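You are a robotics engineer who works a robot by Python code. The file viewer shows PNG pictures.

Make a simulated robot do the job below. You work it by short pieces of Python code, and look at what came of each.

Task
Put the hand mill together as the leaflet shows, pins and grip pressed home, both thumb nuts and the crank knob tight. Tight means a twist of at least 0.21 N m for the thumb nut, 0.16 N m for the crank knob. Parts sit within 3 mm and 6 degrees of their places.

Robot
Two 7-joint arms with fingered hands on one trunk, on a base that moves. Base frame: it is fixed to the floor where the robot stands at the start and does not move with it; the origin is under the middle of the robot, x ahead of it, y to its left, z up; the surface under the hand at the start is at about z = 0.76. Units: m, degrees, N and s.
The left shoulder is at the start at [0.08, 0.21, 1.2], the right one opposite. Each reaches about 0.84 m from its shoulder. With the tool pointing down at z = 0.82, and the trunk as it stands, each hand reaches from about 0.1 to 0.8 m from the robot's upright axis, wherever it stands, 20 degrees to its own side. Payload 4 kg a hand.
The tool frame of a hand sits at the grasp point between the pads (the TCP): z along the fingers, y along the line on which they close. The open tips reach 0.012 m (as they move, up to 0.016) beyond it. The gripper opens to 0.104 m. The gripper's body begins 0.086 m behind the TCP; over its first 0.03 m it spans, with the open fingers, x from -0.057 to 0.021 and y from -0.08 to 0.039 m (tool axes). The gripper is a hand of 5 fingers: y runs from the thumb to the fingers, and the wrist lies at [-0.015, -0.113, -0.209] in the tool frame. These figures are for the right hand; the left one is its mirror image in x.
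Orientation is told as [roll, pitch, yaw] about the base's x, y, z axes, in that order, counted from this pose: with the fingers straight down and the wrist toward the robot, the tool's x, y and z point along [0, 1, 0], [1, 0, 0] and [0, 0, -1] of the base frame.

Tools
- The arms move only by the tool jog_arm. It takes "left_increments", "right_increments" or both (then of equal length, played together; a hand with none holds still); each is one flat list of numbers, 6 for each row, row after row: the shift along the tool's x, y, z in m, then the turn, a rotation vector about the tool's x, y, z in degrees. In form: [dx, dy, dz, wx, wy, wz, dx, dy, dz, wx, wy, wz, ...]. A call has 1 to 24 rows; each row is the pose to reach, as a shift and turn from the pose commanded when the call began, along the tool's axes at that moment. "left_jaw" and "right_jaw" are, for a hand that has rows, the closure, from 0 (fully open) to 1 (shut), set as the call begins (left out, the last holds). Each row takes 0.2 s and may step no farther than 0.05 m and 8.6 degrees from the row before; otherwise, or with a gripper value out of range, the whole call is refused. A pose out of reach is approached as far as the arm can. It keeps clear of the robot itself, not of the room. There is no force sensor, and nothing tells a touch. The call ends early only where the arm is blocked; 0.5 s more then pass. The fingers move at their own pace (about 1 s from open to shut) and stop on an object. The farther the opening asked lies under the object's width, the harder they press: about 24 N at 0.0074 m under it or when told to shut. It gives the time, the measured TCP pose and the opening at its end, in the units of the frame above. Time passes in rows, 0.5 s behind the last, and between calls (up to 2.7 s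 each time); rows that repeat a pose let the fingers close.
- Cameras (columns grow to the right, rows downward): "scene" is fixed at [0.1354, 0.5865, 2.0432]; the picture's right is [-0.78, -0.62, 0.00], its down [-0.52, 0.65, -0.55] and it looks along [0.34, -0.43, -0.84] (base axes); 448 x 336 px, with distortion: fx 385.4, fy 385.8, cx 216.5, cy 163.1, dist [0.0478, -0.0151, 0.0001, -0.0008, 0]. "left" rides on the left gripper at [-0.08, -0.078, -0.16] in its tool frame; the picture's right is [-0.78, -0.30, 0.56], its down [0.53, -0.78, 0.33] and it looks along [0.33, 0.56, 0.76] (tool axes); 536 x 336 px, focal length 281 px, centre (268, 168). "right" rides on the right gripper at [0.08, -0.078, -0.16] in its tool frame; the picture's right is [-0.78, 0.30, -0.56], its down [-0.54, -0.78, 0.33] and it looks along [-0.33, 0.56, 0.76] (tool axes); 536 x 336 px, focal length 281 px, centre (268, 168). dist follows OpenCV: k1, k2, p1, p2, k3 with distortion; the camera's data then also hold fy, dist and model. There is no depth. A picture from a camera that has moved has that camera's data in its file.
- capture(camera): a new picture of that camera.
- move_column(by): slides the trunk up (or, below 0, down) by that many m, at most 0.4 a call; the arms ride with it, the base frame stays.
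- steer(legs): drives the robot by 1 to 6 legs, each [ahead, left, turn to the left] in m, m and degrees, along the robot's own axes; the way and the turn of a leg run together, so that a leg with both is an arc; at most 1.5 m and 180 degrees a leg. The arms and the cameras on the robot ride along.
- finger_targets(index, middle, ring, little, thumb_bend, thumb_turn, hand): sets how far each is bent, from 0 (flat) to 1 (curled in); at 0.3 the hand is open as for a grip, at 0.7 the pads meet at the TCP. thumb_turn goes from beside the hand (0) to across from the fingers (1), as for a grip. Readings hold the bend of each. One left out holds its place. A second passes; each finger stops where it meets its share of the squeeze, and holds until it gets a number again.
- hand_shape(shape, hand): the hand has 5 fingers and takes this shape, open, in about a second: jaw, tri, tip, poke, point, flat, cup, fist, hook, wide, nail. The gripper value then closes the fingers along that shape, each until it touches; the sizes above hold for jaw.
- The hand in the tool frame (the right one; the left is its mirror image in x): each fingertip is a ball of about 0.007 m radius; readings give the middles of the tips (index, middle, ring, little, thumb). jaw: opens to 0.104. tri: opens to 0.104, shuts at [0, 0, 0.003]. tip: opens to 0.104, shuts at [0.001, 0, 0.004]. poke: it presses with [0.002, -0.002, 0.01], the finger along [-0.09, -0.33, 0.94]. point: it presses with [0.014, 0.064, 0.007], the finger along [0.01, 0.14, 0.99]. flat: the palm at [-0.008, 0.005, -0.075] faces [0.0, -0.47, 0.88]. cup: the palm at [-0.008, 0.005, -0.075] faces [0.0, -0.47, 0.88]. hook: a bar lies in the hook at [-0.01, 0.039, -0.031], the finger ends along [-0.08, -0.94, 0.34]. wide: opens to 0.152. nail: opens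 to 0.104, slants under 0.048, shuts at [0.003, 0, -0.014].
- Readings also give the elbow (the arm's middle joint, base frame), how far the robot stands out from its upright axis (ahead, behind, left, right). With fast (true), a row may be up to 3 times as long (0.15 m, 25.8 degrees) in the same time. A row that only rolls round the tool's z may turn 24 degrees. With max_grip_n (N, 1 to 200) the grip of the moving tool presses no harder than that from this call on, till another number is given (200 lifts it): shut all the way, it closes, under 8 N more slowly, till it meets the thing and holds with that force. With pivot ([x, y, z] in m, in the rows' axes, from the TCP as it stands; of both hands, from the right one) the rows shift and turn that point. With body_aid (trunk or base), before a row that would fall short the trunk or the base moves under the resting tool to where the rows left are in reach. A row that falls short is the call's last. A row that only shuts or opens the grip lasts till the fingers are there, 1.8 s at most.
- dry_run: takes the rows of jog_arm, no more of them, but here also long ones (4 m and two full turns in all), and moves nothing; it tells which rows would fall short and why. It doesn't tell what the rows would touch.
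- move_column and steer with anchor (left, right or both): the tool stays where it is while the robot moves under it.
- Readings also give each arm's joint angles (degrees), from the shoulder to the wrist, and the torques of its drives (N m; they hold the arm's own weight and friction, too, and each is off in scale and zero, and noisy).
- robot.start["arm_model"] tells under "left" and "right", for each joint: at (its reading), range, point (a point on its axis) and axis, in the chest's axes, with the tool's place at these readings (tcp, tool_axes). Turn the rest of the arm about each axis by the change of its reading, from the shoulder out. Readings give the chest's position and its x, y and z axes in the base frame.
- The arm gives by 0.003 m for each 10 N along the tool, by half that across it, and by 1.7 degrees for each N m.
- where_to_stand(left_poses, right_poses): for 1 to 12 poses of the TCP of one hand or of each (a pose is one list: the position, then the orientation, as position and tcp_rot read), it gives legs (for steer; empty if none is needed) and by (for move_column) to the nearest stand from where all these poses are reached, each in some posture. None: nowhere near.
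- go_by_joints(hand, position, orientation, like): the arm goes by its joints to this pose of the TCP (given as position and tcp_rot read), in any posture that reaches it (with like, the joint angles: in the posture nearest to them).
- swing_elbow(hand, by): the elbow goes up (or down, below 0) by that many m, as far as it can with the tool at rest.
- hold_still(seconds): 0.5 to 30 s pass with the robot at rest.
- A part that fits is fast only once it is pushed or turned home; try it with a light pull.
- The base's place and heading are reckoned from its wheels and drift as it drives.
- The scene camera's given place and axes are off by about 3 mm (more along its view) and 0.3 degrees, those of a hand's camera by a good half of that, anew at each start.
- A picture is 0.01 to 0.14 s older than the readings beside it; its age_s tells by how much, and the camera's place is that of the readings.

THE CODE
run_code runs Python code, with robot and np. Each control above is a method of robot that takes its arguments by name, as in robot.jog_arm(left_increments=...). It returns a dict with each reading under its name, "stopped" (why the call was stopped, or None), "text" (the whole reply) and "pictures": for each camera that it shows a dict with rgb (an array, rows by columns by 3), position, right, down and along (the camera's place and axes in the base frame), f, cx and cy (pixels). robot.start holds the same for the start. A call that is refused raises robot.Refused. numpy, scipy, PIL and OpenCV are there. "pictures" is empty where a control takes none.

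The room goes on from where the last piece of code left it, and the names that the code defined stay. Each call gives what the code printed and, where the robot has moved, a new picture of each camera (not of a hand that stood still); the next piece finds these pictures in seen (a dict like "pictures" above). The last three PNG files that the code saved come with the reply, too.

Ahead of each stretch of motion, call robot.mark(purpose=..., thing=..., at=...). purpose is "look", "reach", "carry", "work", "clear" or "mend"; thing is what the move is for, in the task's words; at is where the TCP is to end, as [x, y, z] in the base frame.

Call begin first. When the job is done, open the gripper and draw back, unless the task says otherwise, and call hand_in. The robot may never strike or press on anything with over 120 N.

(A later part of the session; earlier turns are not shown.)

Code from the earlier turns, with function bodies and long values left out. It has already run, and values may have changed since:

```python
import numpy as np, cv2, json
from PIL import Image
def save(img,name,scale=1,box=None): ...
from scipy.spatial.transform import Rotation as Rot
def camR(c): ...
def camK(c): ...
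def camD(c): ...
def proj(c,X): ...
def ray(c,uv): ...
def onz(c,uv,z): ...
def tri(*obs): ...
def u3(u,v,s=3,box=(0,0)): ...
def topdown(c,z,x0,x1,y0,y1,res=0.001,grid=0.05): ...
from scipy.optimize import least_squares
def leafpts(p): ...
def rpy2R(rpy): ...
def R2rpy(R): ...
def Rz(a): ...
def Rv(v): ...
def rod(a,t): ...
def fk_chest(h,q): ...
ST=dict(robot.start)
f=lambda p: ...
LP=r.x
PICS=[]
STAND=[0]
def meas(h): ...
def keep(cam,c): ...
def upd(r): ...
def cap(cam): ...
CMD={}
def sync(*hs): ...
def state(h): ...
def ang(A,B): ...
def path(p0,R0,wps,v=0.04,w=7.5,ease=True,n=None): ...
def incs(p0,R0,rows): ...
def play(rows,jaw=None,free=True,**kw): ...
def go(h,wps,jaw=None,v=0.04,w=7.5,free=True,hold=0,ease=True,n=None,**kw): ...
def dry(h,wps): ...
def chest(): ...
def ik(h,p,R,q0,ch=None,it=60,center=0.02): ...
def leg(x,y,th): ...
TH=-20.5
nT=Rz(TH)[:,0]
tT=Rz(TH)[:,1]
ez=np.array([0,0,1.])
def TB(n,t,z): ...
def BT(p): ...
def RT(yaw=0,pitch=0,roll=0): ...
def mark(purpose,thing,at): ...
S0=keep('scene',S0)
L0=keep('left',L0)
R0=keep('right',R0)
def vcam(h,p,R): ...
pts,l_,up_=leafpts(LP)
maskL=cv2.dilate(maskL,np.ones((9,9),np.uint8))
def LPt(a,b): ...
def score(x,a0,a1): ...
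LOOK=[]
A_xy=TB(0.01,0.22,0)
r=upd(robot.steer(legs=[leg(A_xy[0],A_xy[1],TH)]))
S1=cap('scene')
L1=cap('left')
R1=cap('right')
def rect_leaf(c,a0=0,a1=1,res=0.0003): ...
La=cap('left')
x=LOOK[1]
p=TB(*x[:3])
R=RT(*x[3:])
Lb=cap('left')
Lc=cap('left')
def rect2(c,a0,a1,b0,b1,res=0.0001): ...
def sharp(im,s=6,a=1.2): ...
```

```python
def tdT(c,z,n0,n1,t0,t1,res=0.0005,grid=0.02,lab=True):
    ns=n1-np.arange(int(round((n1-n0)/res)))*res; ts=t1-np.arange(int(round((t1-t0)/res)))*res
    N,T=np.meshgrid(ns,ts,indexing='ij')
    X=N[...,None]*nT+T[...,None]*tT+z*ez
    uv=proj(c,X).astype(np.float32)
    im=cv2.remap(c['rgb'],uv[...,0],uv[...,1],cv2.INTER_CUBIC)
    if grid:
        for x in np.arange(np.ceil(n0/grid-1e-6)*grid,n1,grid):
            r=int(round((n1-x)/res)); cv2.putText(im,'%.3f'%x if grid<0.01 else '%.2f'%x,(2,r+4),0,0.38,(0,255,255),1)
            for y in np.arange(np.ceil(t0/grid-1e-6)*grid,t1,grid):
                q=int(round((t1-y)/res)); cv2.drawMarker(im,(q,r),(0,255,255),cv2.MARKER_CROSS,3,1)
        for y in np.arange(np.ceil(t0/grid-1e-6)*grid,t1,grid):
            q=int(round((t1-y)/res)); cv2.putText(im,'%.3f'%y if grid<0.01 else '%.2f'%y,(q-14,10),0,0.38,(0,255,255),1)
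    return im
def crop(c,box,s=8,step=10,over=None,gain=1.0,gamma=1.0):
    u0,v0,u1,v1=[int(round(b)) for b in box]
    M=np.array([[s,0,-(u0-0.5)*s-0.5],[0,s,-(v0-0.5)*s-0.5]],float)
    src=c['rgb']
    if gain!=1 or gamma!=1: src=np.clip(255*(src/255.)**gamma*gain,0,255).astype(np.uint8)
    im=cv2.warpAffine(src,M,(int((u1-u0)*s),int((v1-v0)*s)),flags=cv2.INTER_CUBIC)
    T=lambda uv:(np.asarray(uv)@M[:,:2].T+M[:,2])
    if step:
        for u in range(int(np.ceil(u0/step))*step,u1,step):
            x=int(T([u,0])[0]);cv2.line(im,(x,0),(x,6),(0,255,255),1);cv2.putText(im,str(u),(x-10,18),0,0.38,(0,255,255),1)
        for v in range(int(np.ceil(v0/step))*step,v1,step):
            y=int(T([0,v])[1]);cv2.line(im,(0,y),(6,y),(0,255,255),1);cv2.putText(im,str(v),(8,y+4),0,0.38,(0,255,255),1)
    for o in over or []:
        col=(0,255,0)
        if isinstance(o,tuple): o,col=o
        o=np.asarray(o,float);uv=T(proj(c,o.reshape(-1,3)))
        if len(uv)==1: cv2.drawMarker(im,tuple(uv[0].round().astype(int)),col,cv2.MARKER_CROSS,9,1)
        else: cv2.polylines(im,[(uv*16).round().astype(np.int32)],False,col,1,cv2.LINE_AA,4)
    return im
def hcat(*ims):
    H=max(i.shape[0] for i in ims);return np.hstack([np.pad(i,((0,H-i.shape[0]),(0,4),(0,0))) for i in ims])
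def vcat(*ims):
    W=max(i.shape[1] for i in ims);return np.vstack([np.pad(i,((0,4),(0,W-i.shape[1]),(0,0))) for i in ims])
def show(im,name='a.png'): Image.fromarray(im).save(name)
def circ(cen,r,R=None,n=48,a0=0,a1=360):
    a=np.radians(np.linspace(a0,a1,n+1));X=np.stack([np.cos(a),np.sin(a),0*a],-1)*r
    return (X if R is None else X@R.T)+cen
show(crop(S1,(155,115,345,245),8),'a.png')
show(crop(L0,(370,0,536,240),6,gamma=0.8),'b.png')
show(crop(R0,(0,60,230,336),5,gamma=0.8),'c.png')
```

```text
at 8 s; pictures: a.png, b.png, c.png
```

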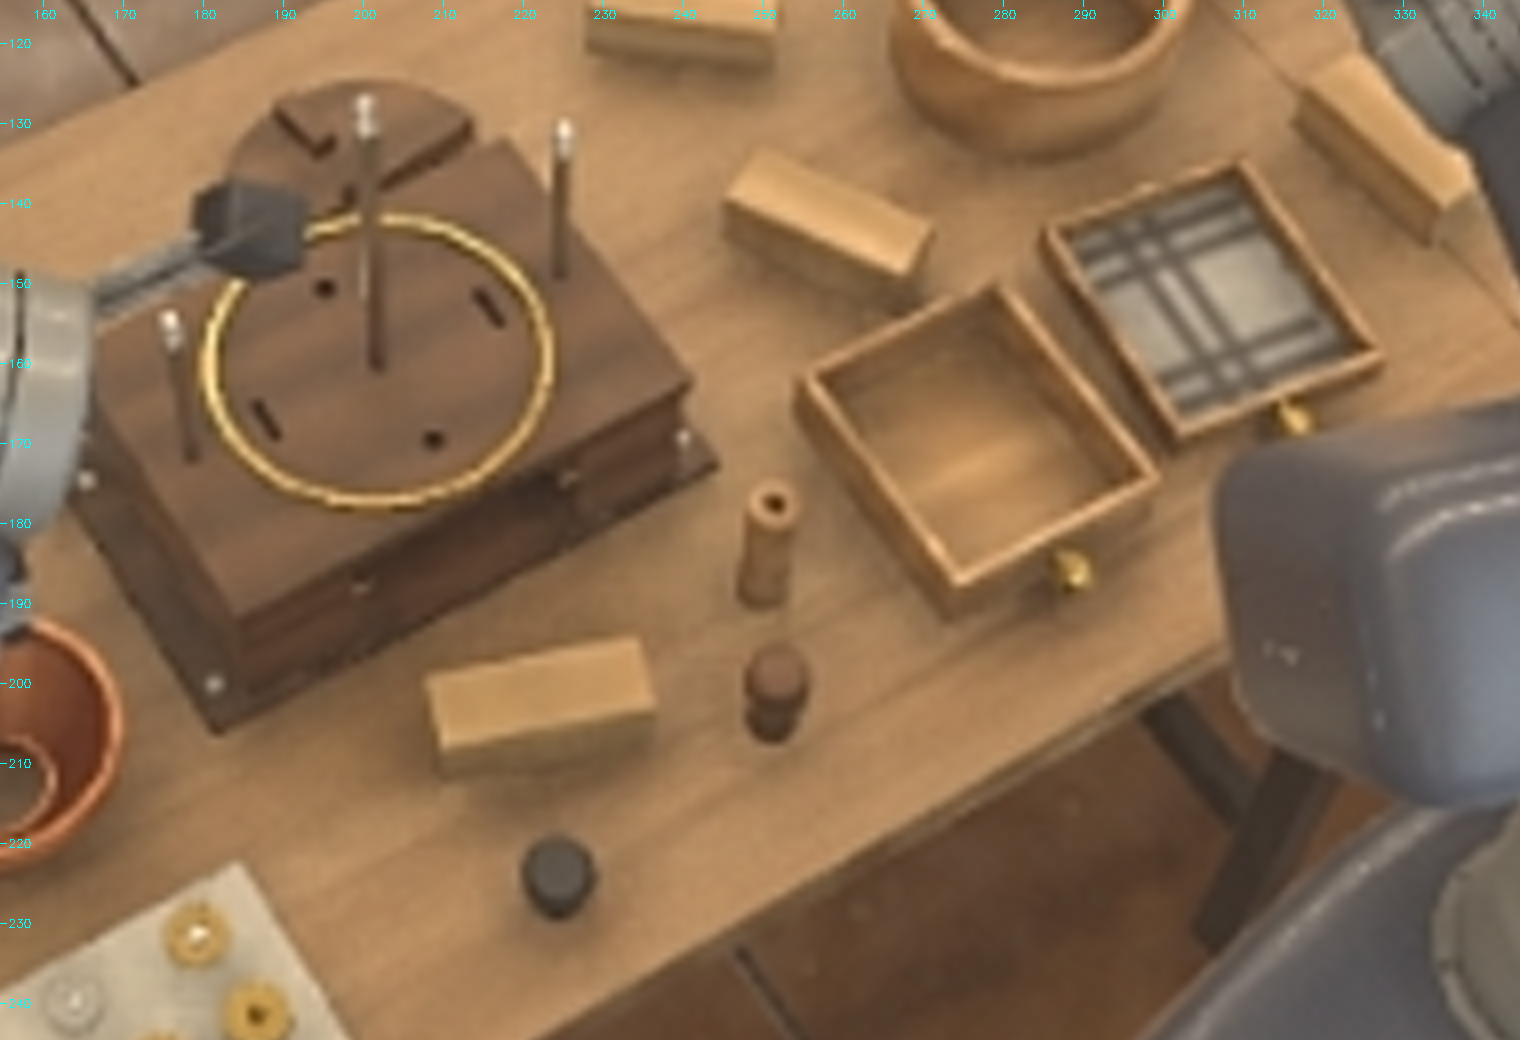

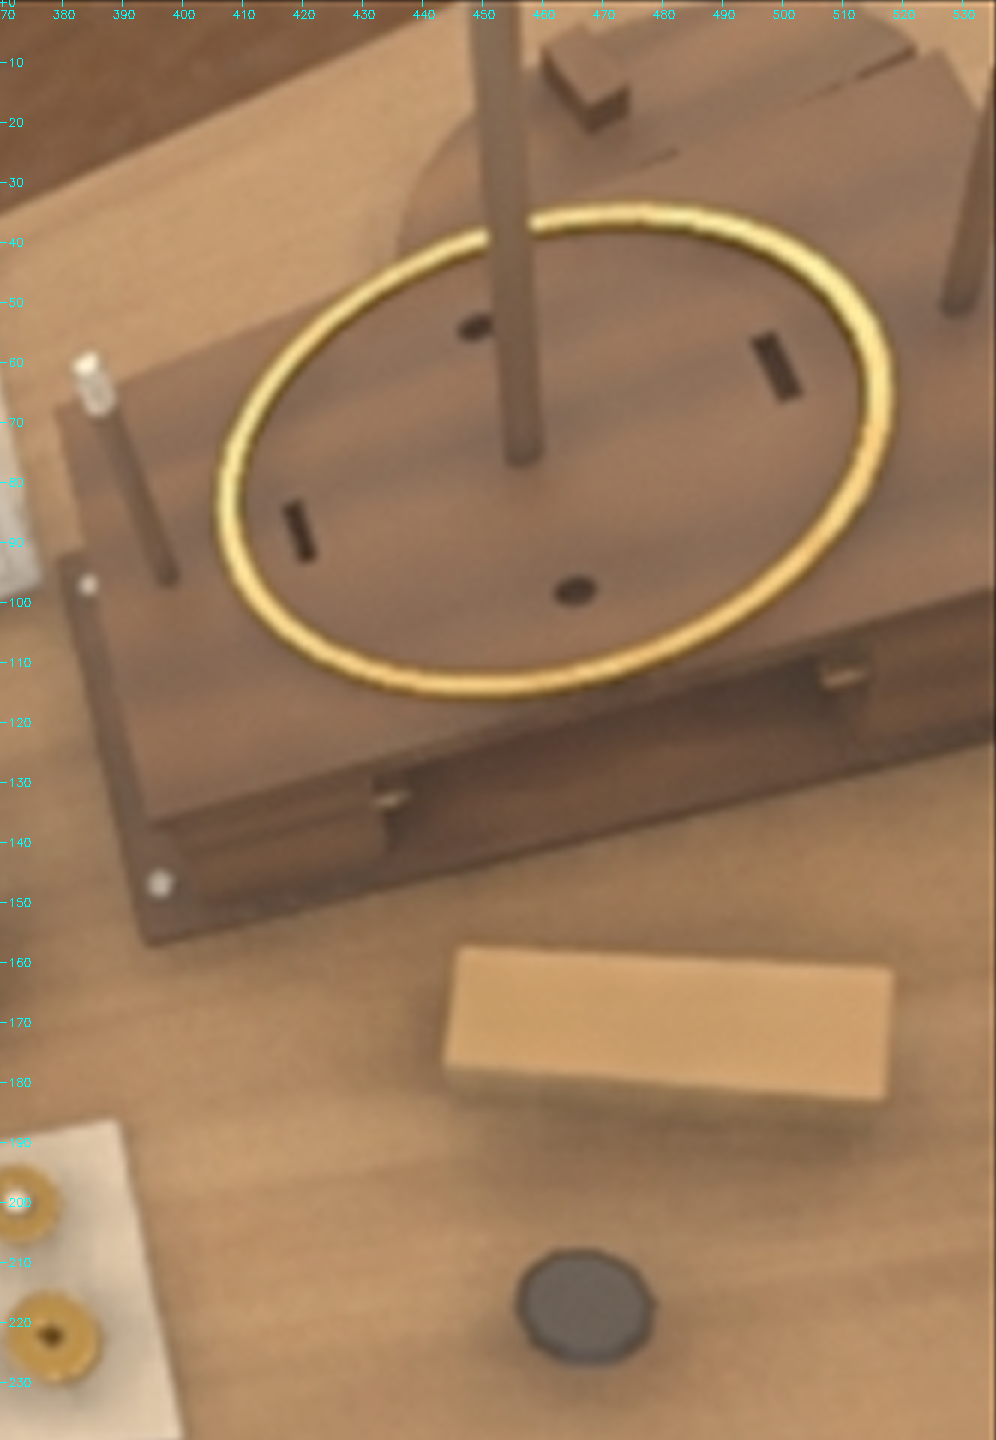

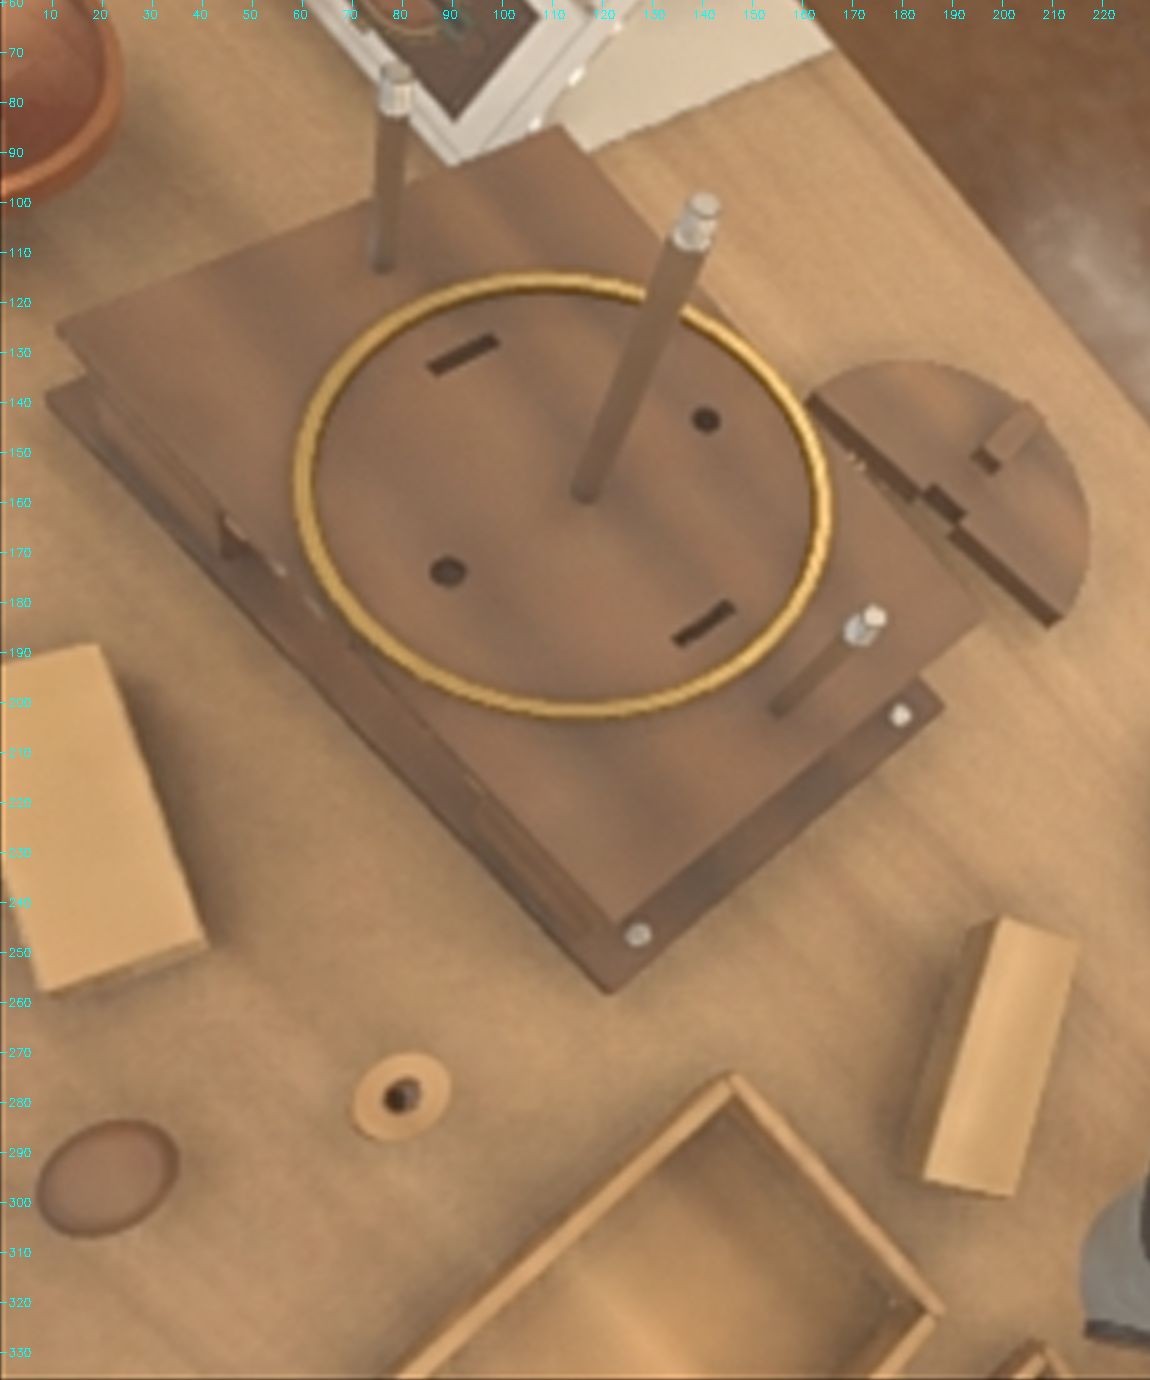

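```python
show(crop(L1,(370,0,536,220),6,gamma=0.8),'a.png')
show(crop(R1,(0,90,260,336),5,gamma=0.8),'b.png')
show(hcat(crop(L1,(260,160,500,336),4),crop(L0,(240,110,420,270),4)),'c.png')
```

```text
at 8 s; pictures: a.png, b.png, c.png
```

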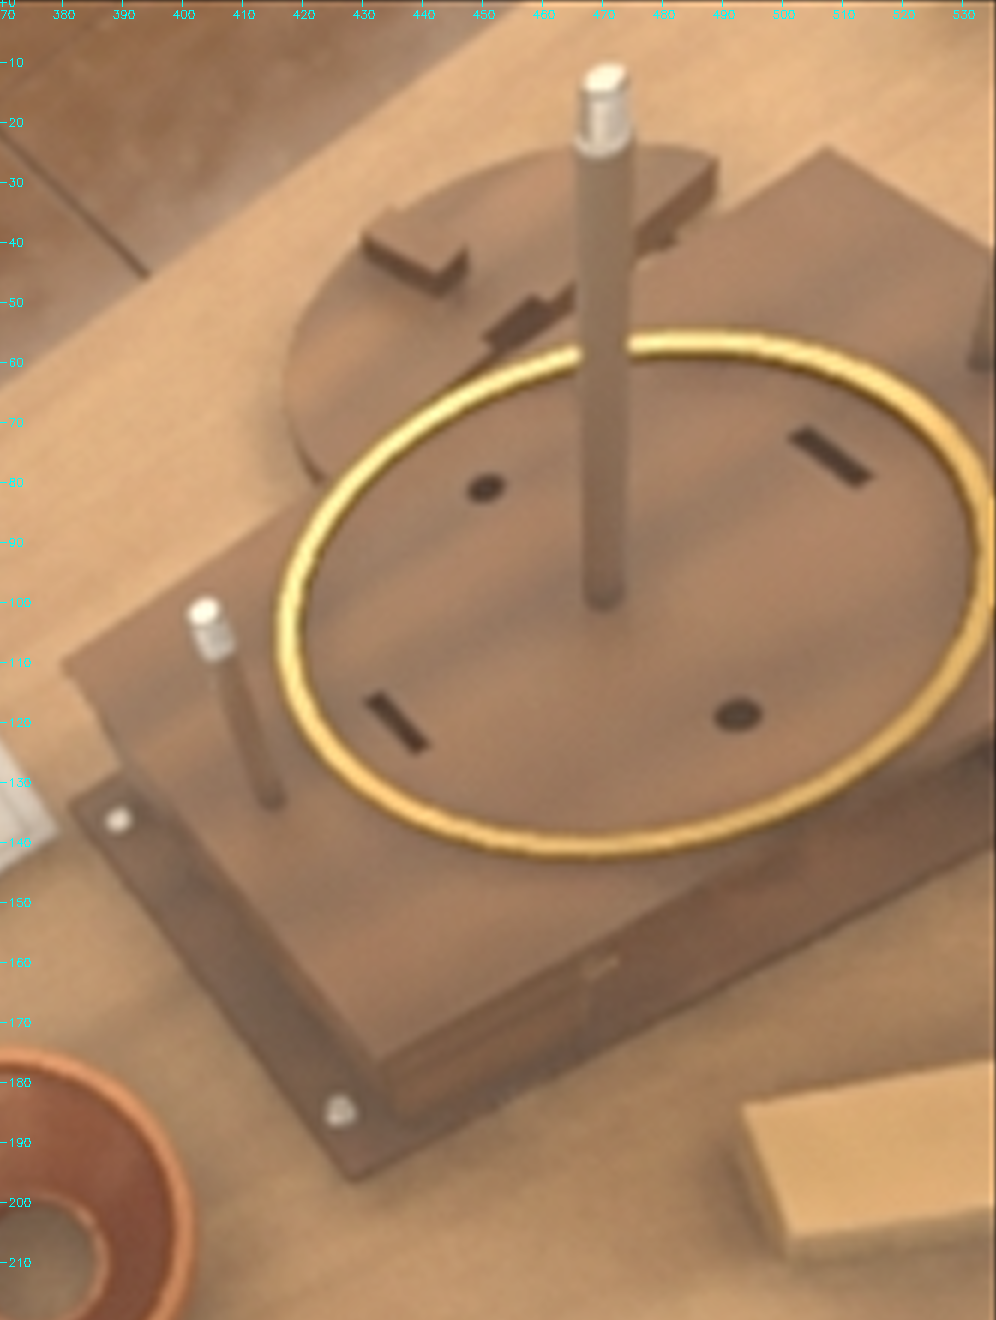

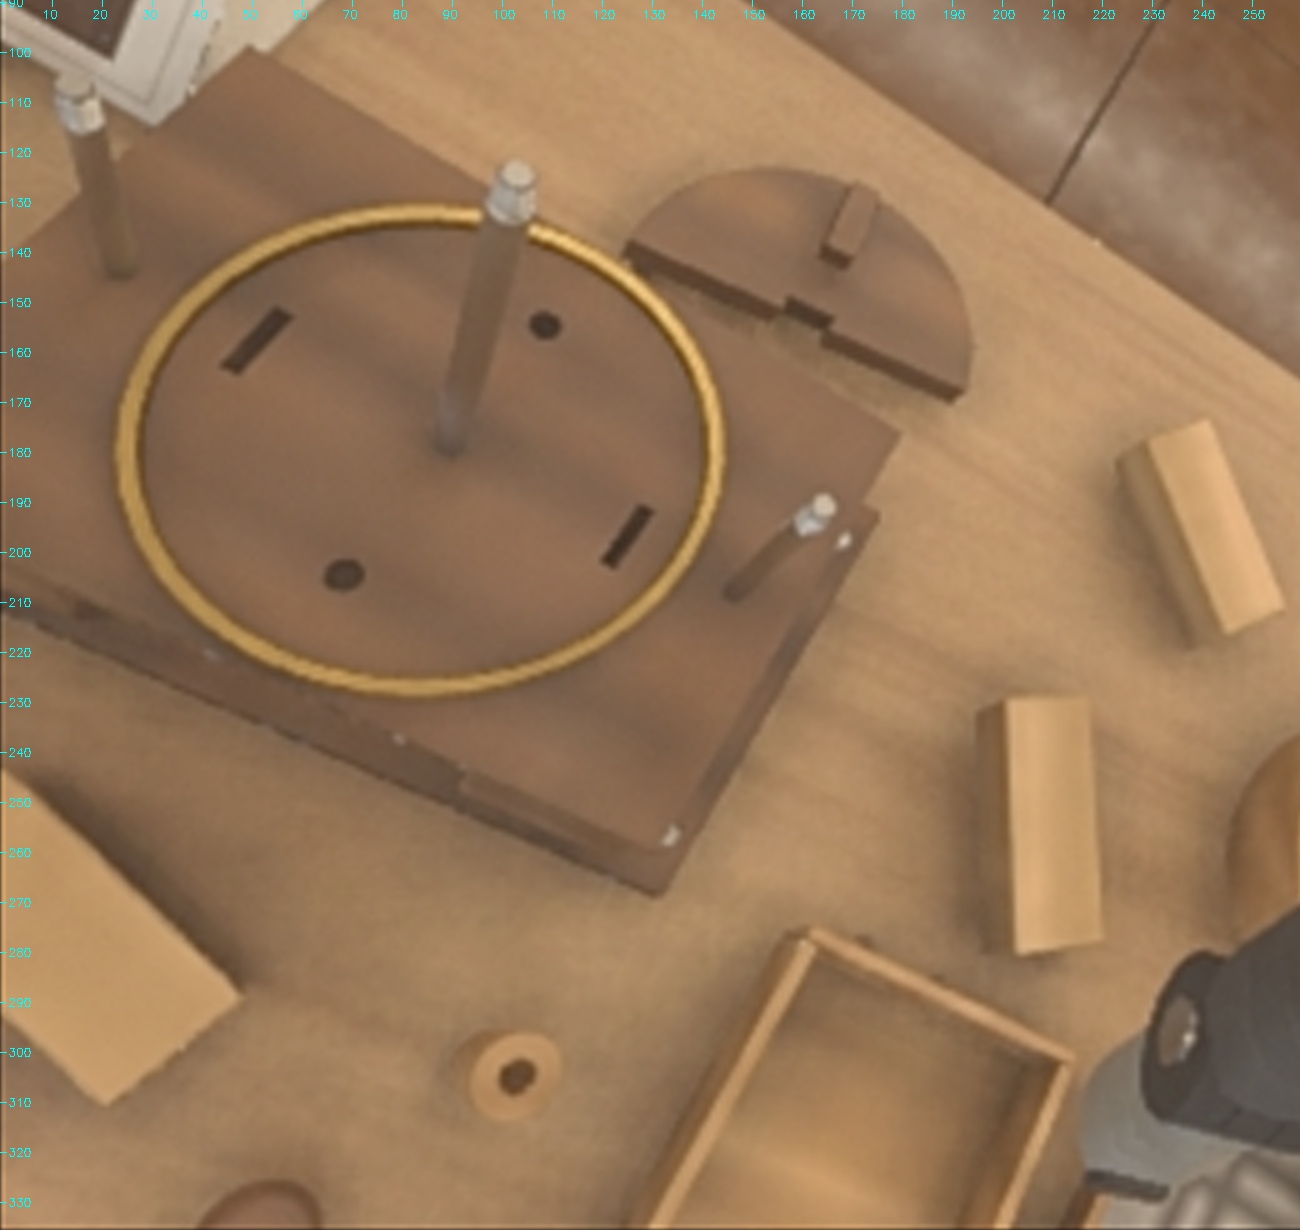

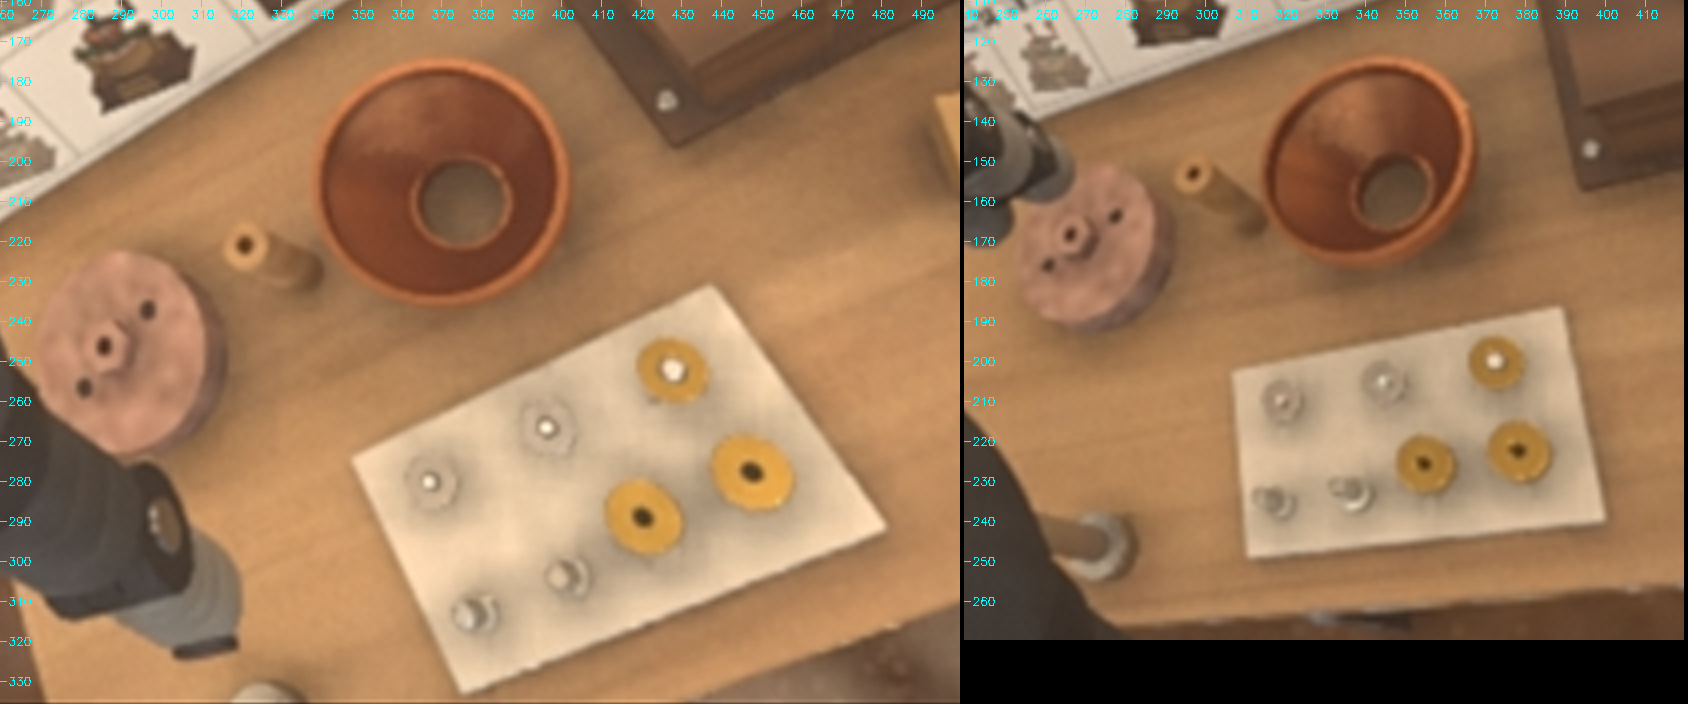

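```python
OBS={}
def add(c,s,box,d,off=(0,0)):
    for k,(x,y) in d.items(): OBS[(c['id'],k)]=np.array(u3(x-off[0],y-off[1],s,box))
add(S1,8,(155,115),dict(hN=(433,440),hF=(325,288),sL=(265,420),sR=(489,307),scLN=(213,683),scLF=(86,479),scRN=(684,437),spT=(365,101),stL=(168,318),stR=(565,128),
  bLN=(218,733),bRN=(719,466),dRN=(693,382),dRF=(507,138),blk1=(426,679),blk2=(641,636),blk3=(657,704),blk4=(442,748),postR=(774,503),nut2=(256,1015),m2=(240,862),
  fd1=(797,379),fd2=(1000,281),fd3=(1161,479),fd4=(957,586)))
add(L0,6,(370,0),dict(hN=(575,591),hF=(476,327),sL=(300,531),sR=(777,367),scLN=(160,883),scLF=(87,585),stL=(86,362),bLN=(147,946),dLF=(54,410),dRF=(943,50),
  blk1=(458,946),blk2=(893,969),blk3=(886,1101),blk4=(444,1064),nut2=(52,1336),m2=(119,1119)))
add(R0,5,(0,60),dict(hN=(448,572),hF=(706,419),sL=(463,355),sR=(704,623),scRN=(638,935),scRF=(901,714),spT=(704,205),stL=(396,73),stR=(875,616),bLN=(43,398),bRN=(608,995),bRF=(945,706),dLF=(558,123),dLN=(55,329),
  blk1=(97,643),blk2=(209,944),blk3=(44,995),postR=(402,1096),fd1=(734,1070),fd2=(946,1311)))
add(L1,6,(370,0),dict(hN=(738,715),hF=(486,488),sL=(397,723),sR=(831,457),scLN=(340,1110),scLF=(118,820),spT=(606,77),stL=(204,610),bLN=(353,1182),bLF=(66,806),dLF=(61,663),dRF=(828,146),blk1=(741,1106),blk4=(787,1241)))
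add(R1,5,(0,90),dict(hN=(344,575),hF=(545,325),sL=(256,341),sR=(627,537),spT=(517,174),stR=(824,505),bRN=(661,898),bRF=(881,515),dRF=(902,433),dLF=(248,44),blk2=(244,997),blk3=(105,1106),postR=(517,1077),fd1=(812,925),fd2=(1077,1056)))
add(L1,4,(260,160),dict(nut2=(752,472),nut1=(643,517),m1=(351,457),m2=(712,283),m3=(887,527),m4=(462,695),postL=(245,245),run0=(104,346),run1=(148,310),run2=(85,387),w1=(431,482),w2=(546,427),bw=(673,370)))
add(L0,4,(240,110),dict(nut1=(1424,463),m1=(1232,371),m3=(1606,520),m4=(1248,557),postL=(1193,173),run0=(1071,234),run1=(1115,216),run2=(1048,265),w1=(1282,401),w2=(1383,383),bw=(1495,361)),off=(964,0))
add(S0,3,(0,0),dict(nut1=(524,747),m1=(411,745),m3=(599,741),m4=(452,828),postL=(379,647),run0=(294,703),run1=(314,688),run2=(277,727),w1=(446,747),w2=(492,721),bw=(539,695)))
balib='''
from scipy.sparse import lil_matrix
CAL=dict(left=np.zeros(6),right=np.zeros(6),scene=np.zeros(6));SD={0:np.zeros(3),1:np.zeros(3)};PN={};LM={}
PIV=np.array([0.671,0.002,0.])
def sd_apply(s,p,R):
    Q=Rz(s[2]);return Q@(p-PIV)+PIV+np.array([s[0],s[1],0]),Q@R
def fixcam(c,cal=None,sd=None,pn=None):
    cal=CAL[c['cam']] if cal is None else cal
    st=0 if c['cam']=='scene' else c['stand']
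    sd=SD.get(st,np.zeros(3)) if sd is None else sd
    pn=PN.get(c['id'],np.zeros(6)) if pn is None else pn
    p=c['position'];R=camR(c)
    p=p+R@cal[:3];R=R@Rv(cal[3:])
    if c['cam']!='scene':
        t=c[c['cam']+'_pose'][0];Q=Rv(pn[3:]);p=Q@(p-t)+t+pn[:3];R=Q@R
    p,R=sd_apply(sd,p,R)
    o=dict(c);o.update(position=p,right=R[:,0],down=R[:,1],along=R[:,2]);return o
F=fixcam
def BA(sig=0.35,verbose=True,sp=0.0005,sr=0.12):
    names=sorted({k for _,k in OBS});ids=sorted({i for i,_ in OBS})
    cnt={k:sum(1 for i,kk in OBS if kk==k) for k in names};names=[k for k in names if cnt[k]>1]
    for k in names:
        if k not in LM: LM[k]=tri(*[(F(PICS[i]),OBS[i,k]) for i in ids if (i,k) in OBS])[0]
    sts=sorted({0}|{PICS[i]['stand'] for i in ids if PICS[i]['cam']!='scene'});sts=[s for s in sts if s!=1]
    hid=[i for i in ids if PICS[i]['cam']!='scene']
    x0=[];sg=[];ix={}
    def reg(key,v,s): ix[key]=np.arange(len(x0),len(x0)+len(v));x0.extend(v);sg.extend(s)
    for h in('left','right'): reg(h,CAL[h],[.0017]*3+[.18]*3)
    reg('scene',CAL['scene'],[.003,.003,.006,.3,.3,.3])
    for s in sts: reg(('s',s),SD.get(s,np.zeros(3)),[.015,.015,1.])
    for i in hid: reg(('p',i),PN.get(i,np.zeros(6)),[sp]*3+[sr]*3)
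    npri=len(x0)
    for k in names: reg(('l',k),LM[k],[.001]*3)
    x0=np.array(x0);sg=np.array(sg)
    by={i:[k for k in names if (i,k) in OBS] for i in ids};by={i:v for i,v in by.items() if v}
    def parts(i):
        c=PICS[i];st=0 if c['cam']=='scene' else c['stand'];return c,ix[c['cam']],ix.get(('s',st)),ix.get(('p',i))
    def f(y):
        x=y*sg;out=[y[:npri]]
        for i,ks in by.items():
            c,a,b,d=parts(i)
            cc=fixcam(c,x[a],x[b] if b is not None else np.zeros(3),x[d] if d is not None else np.zeros(6))
            out.append(((proj(cc,np.array([x[ix['l',k]] for k in ks]))-np.array([OBS[i,k] for k in ks]))/sig).ravel())
        return np.concatenate(out)
    m=npri+2*sum(len(v) for v in by.values());Sp=np.zeros((m,len(x0)),bool);Sp[np.arange(npri),np.arange(npri)]=1;r0=npri
    for i,ks in by.items():
        c,a,b,d=parts(i)
        for k in ks:
            for g in(a,b,d,ix['l',k]):
                if g is not None: Sp[r0:r0+2,g]=1
            r0+=2
    from scipy.optimize._numdiff import approx_derivative,group_columns
    grp=group_columns(Sp);y=x0/sg
    for it in range(8):
        r=f(y);J=approx_derivative(f,y,method='2-point',abs_step=1e-3,sparsity=(Sp,grp)).toarray()
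        w=np.ones(m);w[npri:]=1/np.sqrt(1+(r[npri:]/2.5)**2)
        y=y-np.linalg.solve((J*w[:,None]).T@(J*w[:,None])+1e-6*np.eye(len(y)),(J*w[:,None]).T@(r*w))
    r=f(y);x=y*sg;cov=np.linalg.inv((J*w[:,None]).T@(J*w[:,None])+1e-6*np.eye(len(y)));sdv=np.sqrt(np.diag(cov))*sg
    for h in CAL: CAL[h]=x[ix[h]]
    for s in sts: SD[s]=x[ix['s',s]]
    for i in hid: PN[i]=x[ix['p',i]]
    for k in names: LM[k]=x[ix['l',k]]
    global LSD; LSD={k:sdv[ix['l',k]] for k in names}
    r0=npri
    for i,ks in by.items():
        for k in ks:
            e=r[r0:r0+2]*sig;r0+=2
            if np.abs(e).max()>0.9: print(' big',i,k,e.round(1))
    print('rms px',np.sqrt((r[npri:]**2).mean())*sig,'prior rms',np.sqrt((r[:npri]**2).mean()))
    if verbose:
        for h in CAL: print(h,(CAL[h][:3]*1000).round(1),CAL[h][3:].round(2),'+-',(sdv[ix[h]][:3]*1000).round(1),sdv[ix[h]][3:].round(2))
        for s in sts: print('stand',s,SD[s])
def lm(*ks):
    for k in ks or sorted(LM): print(k,BT(LM[k]),(LSD[k]*1000).round(1))
'''
exec(balib);BA();lm()
```

```text
rms px 0.16305576350248122 prior rms 0.3173132541230739
left [ 0.4  1.1 -1. ] [-0.05  0.07  0.15] +- [1.4 1.4 1.3] [0.14 0.14 0.13]
right [ 0.7 -1.1  0.7] [ 0.03  0.01 -0.04] +- [1.5 1.4 1.4] [0.14 0.15 0.14]
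scene [-0.4  1.   2.9] [-0.04 -0.11  0.02] +- [2.6 2.6 5.3] [0.13 0.12 0.15]
stand 0 [-0.0006  0.0018  0.2037]
bLN [0.5441 0.3786 0.7615] [2.1 1.8 4.6]
bRF [0.7156 0.1025 0.767 ] [ 4.7  3.7 12.1]
bRN [0.5478 0.0999 0.7607] [2.  2.5 5.7]
blk1 [0.506  0.2889 0.7929] [1.9 1.8 4.2]
blk2 [0.4745 0.194  0.7902] [1.8 2.  4.4]
blk3 [0.4387 0.2065 0.7938] [1.8 1.9 4.3]
blk4 [0.4714 0.3011 0.7893] [1.9 1.9 4.8]
bw [0.4553 0.4336 0.7742] [2.  1.9 4.9]
dLF [0.7124 0.3621 0.8498] [2.8 1.8 4. ]
dRF [0.7153 0.1216 0.8498] [2.5 2.7 4.4]
fd1 [0.5569 0.0514 0.7882] [2.  2.8 5.8]
fd2 [ 0.5547 -0.0678  0.7868] [2.  3.8 6.3]
hF [0.6809 0.2415 0.8506] [2.4 2.  4. ]
hN [0.5813 0.24   0.8508] [1.9 1.9 3.8]
m1 [0.4791 0.5873 0.7654] [2.3 2.4 4.9]
m2 [0.484  0.3993 0.7559] [2.1 1.9 5.2]
m3 [0.3738 0.3977 0.7593] [1.9 1.9 4.8]
m4 [0.3702 0.5872 0.7613] [2.  2.6 4.6]
nut1 [0.4078 0.477  0.7738] [1.9 2.1 4.7]
nut2 [0.4081 0.4291 0.7754] [1.9 1.9 4.7]
postL [0.5772 0.5709 0.8352] [2.8 2.2 4.7]
postR [0.4806 0.1191 0.8375] [1.8 2.1 4.6]
run0 [0.579  0.6809 0.7994] [3.  2.7 4.7]
run1 [0.5904 0.6547 0.7858] [3.  2.6 4.9]
run2 [0.5683 0.7084 0.7853] [3.  2.8 4.8]
sL [0.6302 0.3005 0.8504] [2.2 1.8 3.8]
sR [0.6315 0.181  0.8508] [2.1 2.1 3.9]
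scLF [0.6914 0.3718 0.7726] [3.4 2.1 5.9]
scLN [0.5643 0.3694 0.7666] [2.4 1.9 5.4]
scRN [0.5663 0.1104 0.7702] [2.1 2.5 5.8]
spT [0.631  0.2403 1.0423] [1.9 1.7 2.5]
stL [0.6299 0.3388 0.9608] [2.1 1.6 3. ]
stR [0.6319 0.1421 0.9621] [2.2 2.2 4.2]
w1 [0.4535 0.5541 0.7724] [2.2 2.3 4.8]
w2 [0.4552 0.4947 0.7703] [2.1 2.1 4.9]
at 8 s; pictures: none, as the robot has not moved
```

```python
def planeview(c,o,ex,ey,x0,x1,y0,y1,res=0.0003,grid=0.01,gamma=1.0,every=2):
    xs=x0+np.arange(int(round((x1-x0)/res)))*res; ys=y1-np.arange(int(round((y1-y0)/res)))*res
    X,Y=np.meshgrid(xs,ys)
    uv=proj(c,o+X[...,None]*ex+Y[...,None]*ey).astype(np.float32)
    src=np.clip(255*(c['rgb']/255.)**gamma,0,255).astype(np.uint8)
    im=cv2.remap(src,uv[...,0],uv[...,1],cv2.INTER_CUBIC)
    if grid:
        for i,y in enumerate(np.arange(np.ceil(y0/grid-1e-6)*grid,y1,grid)):
            r=int(round((y1-y)/res)); cv2.putText(im,'%d'%round(y*1000),(2,r+4),0,0.36,(0,255,255),1)
            for x in np.arange(np.ceil(x0/grid-1e-6)*grid,x1,grid): cv2.circle(im,(int(round((x-x0)/res)),r),0,(0,255,255),1)
        for x in np.arange(np.ceil(x0/grid-1e-6)*grid,x1,grid):
            if round(x/grid)%every==0: cv2.putText(im,'%d'%round(x*1000),(int(round((x-x0)/res))-10,10),0,0.36,(0,255,255),1)
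    return im
MY=0.7;MC=TB(0.631,0.2405,0);mn=Rz(TH+MY)[:,0];mt=Rz(TH+MY)[:,1]
def stretch(im,lo=20,hi=170): return np.clip((im.astype(float)-lo)*255/(hi-lo),0,255).astype(np.uint8)
show(vcat(*[stretch(planeview(F(c),MC-mn*0.081,-mt,ez,-0.15,0.15,0.745,0.865,0.00025)) for c in (L0,S1,L1)]),'a.png')
show(vcat(tdT(F(S0),0.788,0.38,0.6,-0.26,0.08,0.0004),tdT(F(S1),0.788,0.33,0.6,0.06,0.40,0.0004)),'b.png')
print('grip top',BT(tri((F(S1),u3(777,676,8,(155,115))),(F(R0),u3(108,1178,5,(0,60))))[0]))
print('knob top',BT(tri((F(S1),u3(559,870,8,(155,115))),(F(L0),u3(585,1305,6,(370,0))))[0]))
```

```text
grip top [0.4214 0.1532 0.7987]
knob top [0.3972 0.2833 0.781 ]
at 8 s; pictures: a.png, b.png
```

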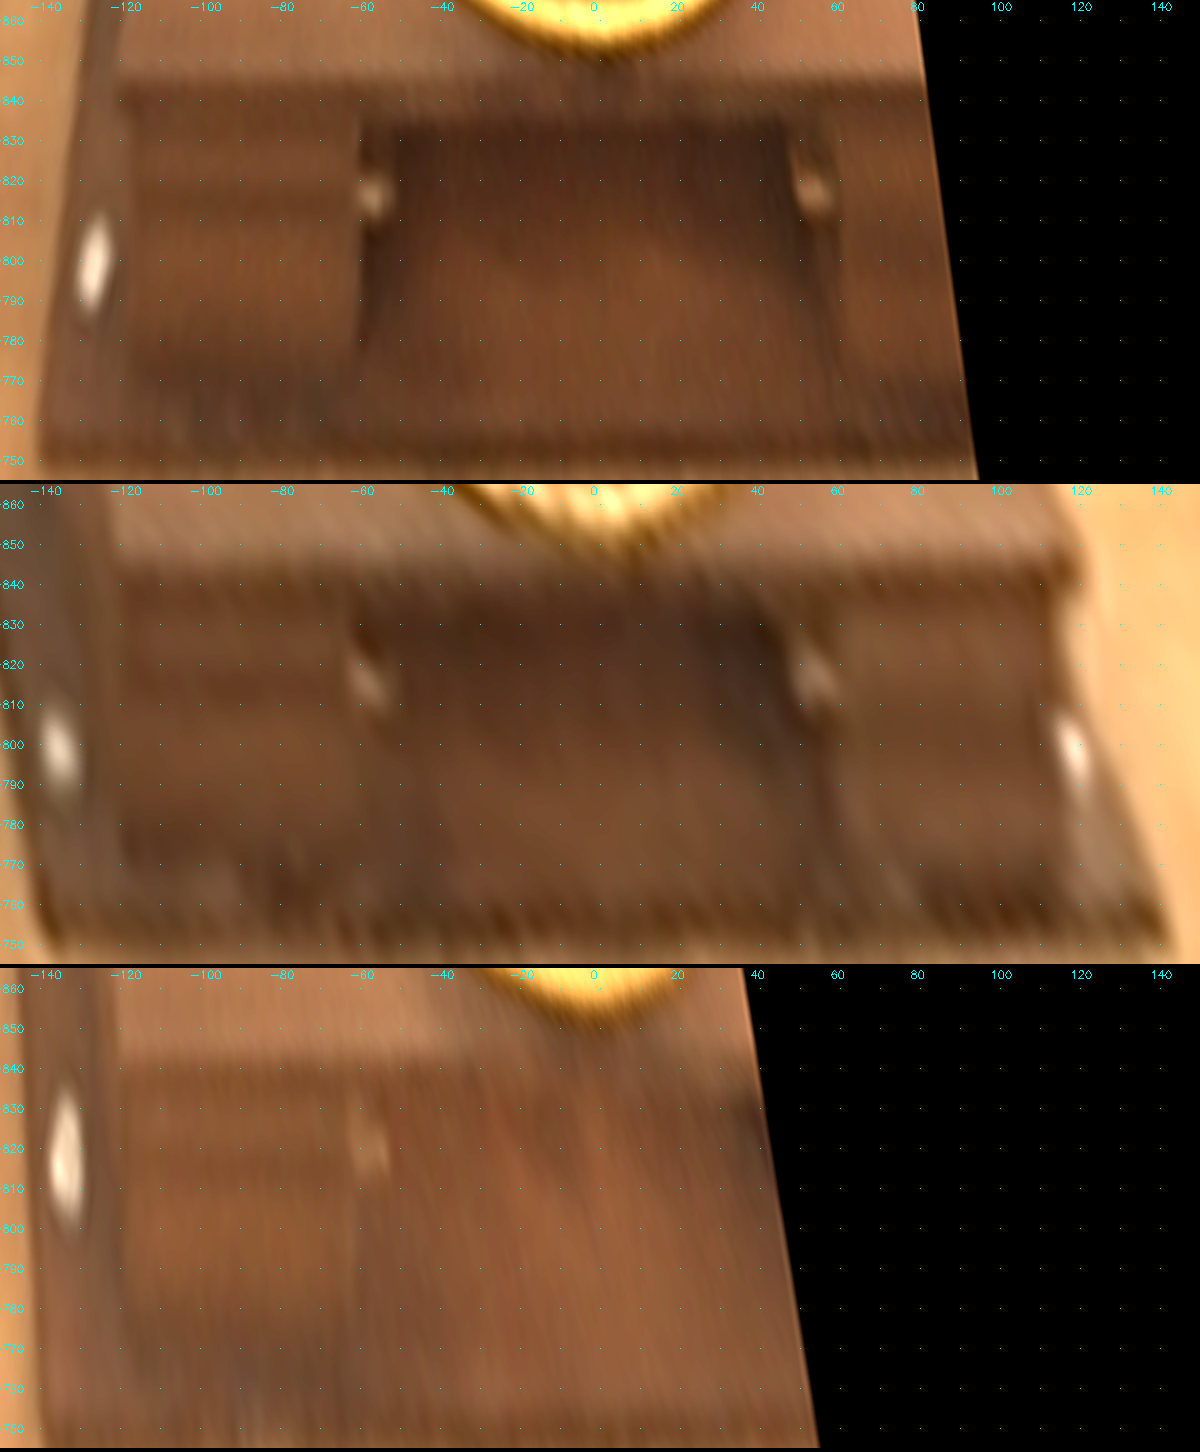

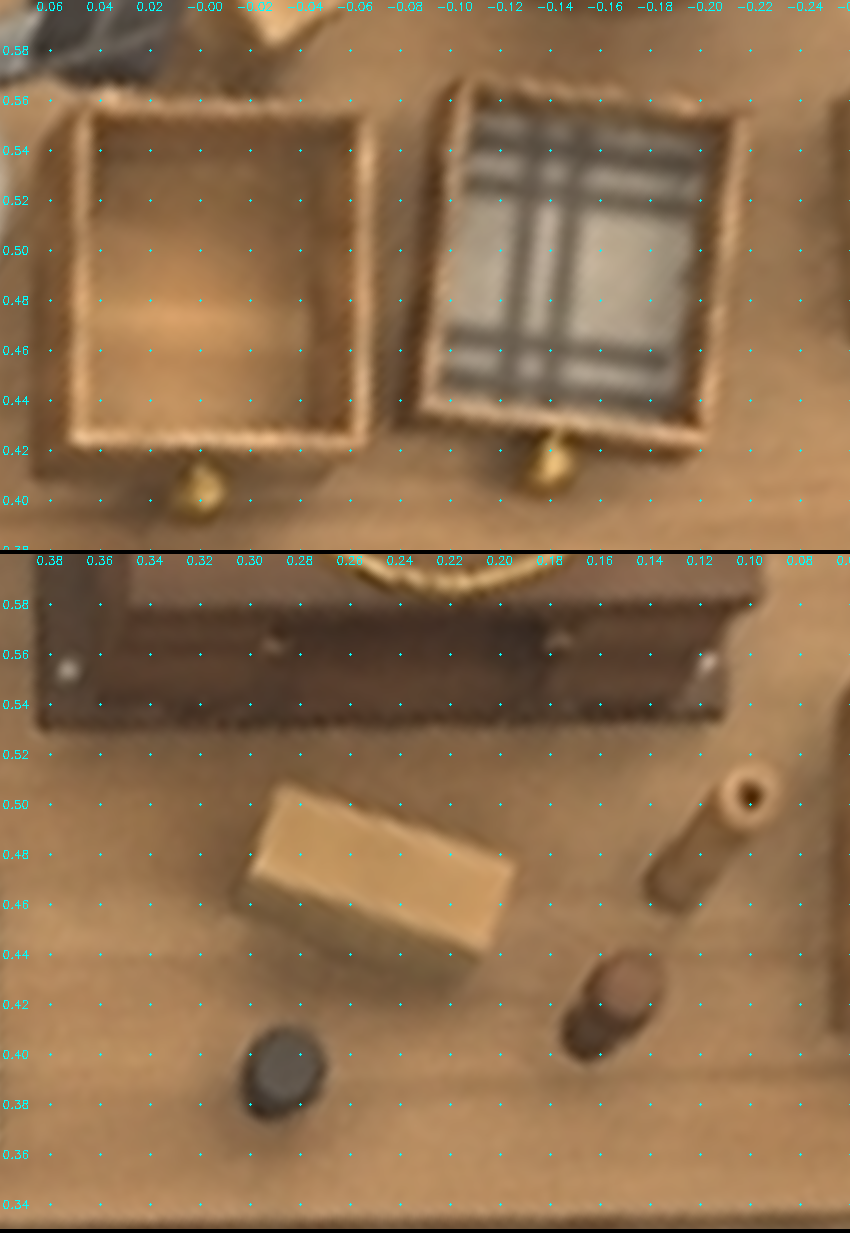

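```python
lib2='''
HIST={'left':[],'right':[]}
def sync(*hs):
    for h in hs or ('left','right'): CMD[h]=meas(h);HIST[h]=[(CMD[h],CMD[h])]
def refine(h,keepn=14):
    """re-estimate the commanded pose from all free-air readings"""
    HIST[h].append((CMD[h],meas(h)));HIST[h]=HIST[h][-keepn:];c0=CMD[h][0]
    def T(x,p,R): Q=Rv(x[3:]);return Q@(p-c0)+c0+x[:3],Q@R
    def f(x):
        o=[]
        for (p,R),(mp,mR) in HIST[h]:
            a,B=T(x,p,R);o+=list((a-mp)/0.0007)+list(Rot.from_matrix(B@mR.T).as_rotvec(degrees=True)/0.2)
        return o
    x=least_squares(f,np.zeros(6),x_scale=[.001]*3+[.2]*3).x
    HIST[h]=[(T(x,*a),b) for a,b in HIST[h]];CMD[h]=T(x,*CMD[h])
def play(rows,jaw=None,free=True,quiet=False,**kw):
    N=max(len(x) for x in rows.values())
    rows={h:x+[x[-1]]*(N-len(x)) for h,x in rows.items()}
    nch=int(np.ceil(N/24));edges=np.linspace(0,N,nch+1).round().astype(int)
    for a,b in zip(edges[:-1],edges[1:]):
        args=dict(kw)
        for h in rows:
            args[h+'_increments']=incs(*CMD[h],rows[h][a:b])
            if jaw and jaw.get(h) is not None and a==0: args[h+'_jaw']=float(jaw[h])
        r=upd(robot.jog_arm(**args))
        for h in rows: CMD[h]=rows[h][b-1]
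        if r.get('stopped'):
            print(r['text']);sync(*rows);raise RuntimeError('stopped')
    for h in rows:
        p,R=meas(h)
        if not quiet: print(h,'T',BT(p),'w',ST[h+'_width'],'err mm',(BT(p-CMD[h][0])*1000).round(1),'deg',BT(Rot.from_matrix(R@CMD[h][1].T).as_rotvec(degrees=True)).round(1),'t',ST['t'])
        if free is True or (free and h in free): refine(h)
    return r
def go2(wl,wr,jaw=None,v=0.04,w=7.5,free=True,**kw):
    a=path(*CMD['left'],wl,v,w);b=path(*CMD['right'],wr,v,w);n=max(len(a),len(b))
    return play({'left':path(*CMD['left'],wl,v,w,n=n),'right':path(*CMD['right'],wr,v,w,n=n)},jaw,free,**kw)
def ikpath(h,wps,q=None,ch=None):
    q=np.array(ST[h+'_joint angles'] if q is None else q);p0,R0=CMD[h]
    for w in wps:
        for p,R in path(p0,R0,[w[:2]],0.045,8,False)[::-2][::-1]: q,e1,e2,pts=ik(h,p,R,q,ch,it=20)
        print(h,BT(w[0]),q.round(0),'err',round(e1,1),round(e2,1),'elbow',BT(pts[3]).round(2));p0,R0=w[:2]
    return q
def tips(h):
    p,R=meas(h);return np.array([BT(p+R@np.array(x)) for x in ST[h+'_fingertips']])
'''
exec(lib2);sync()
wr=[(TB(0.46,-0.008,0.92),RT(90)),(TB(0.46,-0.008,0.785),RT(90)),(TB(0.45,0.24,0.88),RT(90)),(TB(0.48,0.24,0.79),RT(90)),(TB(0.46,-0.15,0.78),RT(84))]
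ikpath('right',wr);dry('right',wr)
wl=[(TB(0.47,0.37,0.89),RT(-10,-22)),(TB(0.468,0.235,0.83),RT(-18,-15)),(TB(0.468,0.235,0.778),RT(-18,-15))]
ikpath('left',wl);dry('left',wl)
```

```text
right [ 0.46  -0.008  0.92 ] [ 63.  71. -84.  85. 105. -81. -70.] err 0.0 0.0 elbow [ 0.2  -0.25  1.1 ]
right [ 0.46  -0.008  0.785] [ 61.  56. -90.  74.  94. -74. -83.] err 0.0 0.0 elbow [ 0.19 -0.22  1.03]
right [0.45 0.24 0.88] [ 28.  61. -82.  87.  82. -66. -38.] err 0.0 0.0 elbow [ 0.31 -0.13  1.05]
right [0.48 0.24 0.79] [ 23.  51. -79.  70.  79. -61. -53.] err 0.0 0.0 elbow [ 0.29 -0.1   1.01]
right [ 0.46 -0.15  0.78] [  68.   57.  -80.   57.   94.  -84. -100.] err 0.0 0.0 elbow [ 0.17 -0.23  1.03]
every row is in reach
right fingertips at the last pose, as now bent (base frame): [[0.398, -0.247, 0.778], [0.413, -0.254, 0.777], [0.428, -0.261, 0.781], [0.441, -0.27, 0.8], [0.351, -0.355, 0.778]]
left [0.47 0.37 0.89] [ 56. -14. -52. 121.   8. -56. -22.] err 0.0 0.0 elbow [0.03 0.37 0.91]
left [0.468 0.235 0.83 ] [ 36.   1. -67. 106. -11. -56.  15.] err 0.0 0.0 elbow [0.07 0.44 0.9 ]
left [0.468 0.235 0.778] [ 36.  -5. -62.  98. -12. -44.  10.] err 0.0 0.0 elbow [0.05 0.42 0.9 ]
every row is in reach
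left fingertips at the last pose, as now bent (base frame): [[0.559, 0.017, 0.789], [0.57, 0.03, 0.788], [0.581, 0.043, 0.793], [0.584, 0.06, 0.81], [0.474, 0.093, 0.76]]
at 8 s; pictures: scene
```

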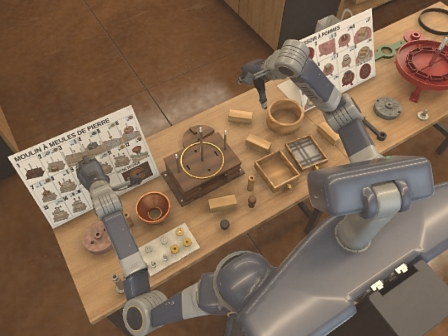

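```python
def box(cen,R,sx,sy,sz):
    c=np.array([[-1,-1,1],[1,-1,1],[1,1,1],[-1,1,1],[-1,-1,1],[-1,-1,-1],[1,-1,-1],[1,-1,1],[1,-1,-1],[1,1,-1],[1,1,1],[1,1,-1],[-1,1,-1],[-1,1,1],[-1,1,-1],[-1,-1,-1]])*np.array([sx,sy,sz])/2
    return c@R.T+cen
def preview(h,p,R,objs,s=1,base=None):
    c=vcam(h,p,R);im=np.full((336,536,3),60,np.uint8);m=maskL if h=='left' else maskL[:,::-1]
    im[m>0]=(120,120,150)
    if base is not None: im=base['rgb']
    c['rgb']=im
    return crop(c,(0,0,536,336),s,step=0,over=objs)
Rm=Rz(TH+MY)
world=[box(MC+ez*0.805,Rm,0.168,0.24,0.09),(box(MC-mn*0.078+ez*0.8,Rm,0.002,0.121,0.07),(255,255,0)),
 (box(TB(0.49,-0.008,0.778),Rz(TH-1),0.132,0.118,0.04),(255,128,0)),(box(TB(0.49,-0.15,0.768),Rz(TH-6),0.132,0.118,0.02),(0,255,255)),(box(TB(0.4725,0.2476,0.775),Rz(TH-18.3),0.037,0.1,0.033),(255,0,255))]
show(vcat(hcat(*[preview('right',TB(*a[:3]),RT(*a[3:]),world) for a in [(0.53,-0.03,0.98,45),(0.52,-0.05,0.95,70),(0.50,-0.04,0.93,90)]]),
 hcat(*[preview('left',TB(*a[:3]),RT(*a[3:]),world) for a in [(0.47,0.37,0.89,-10,-22),(0.47,0.34,0.87,-14,-25),(0.468,0.28,0.85,-18,-15)]])))
```

```text
at 8 s; pictures: a.png
```

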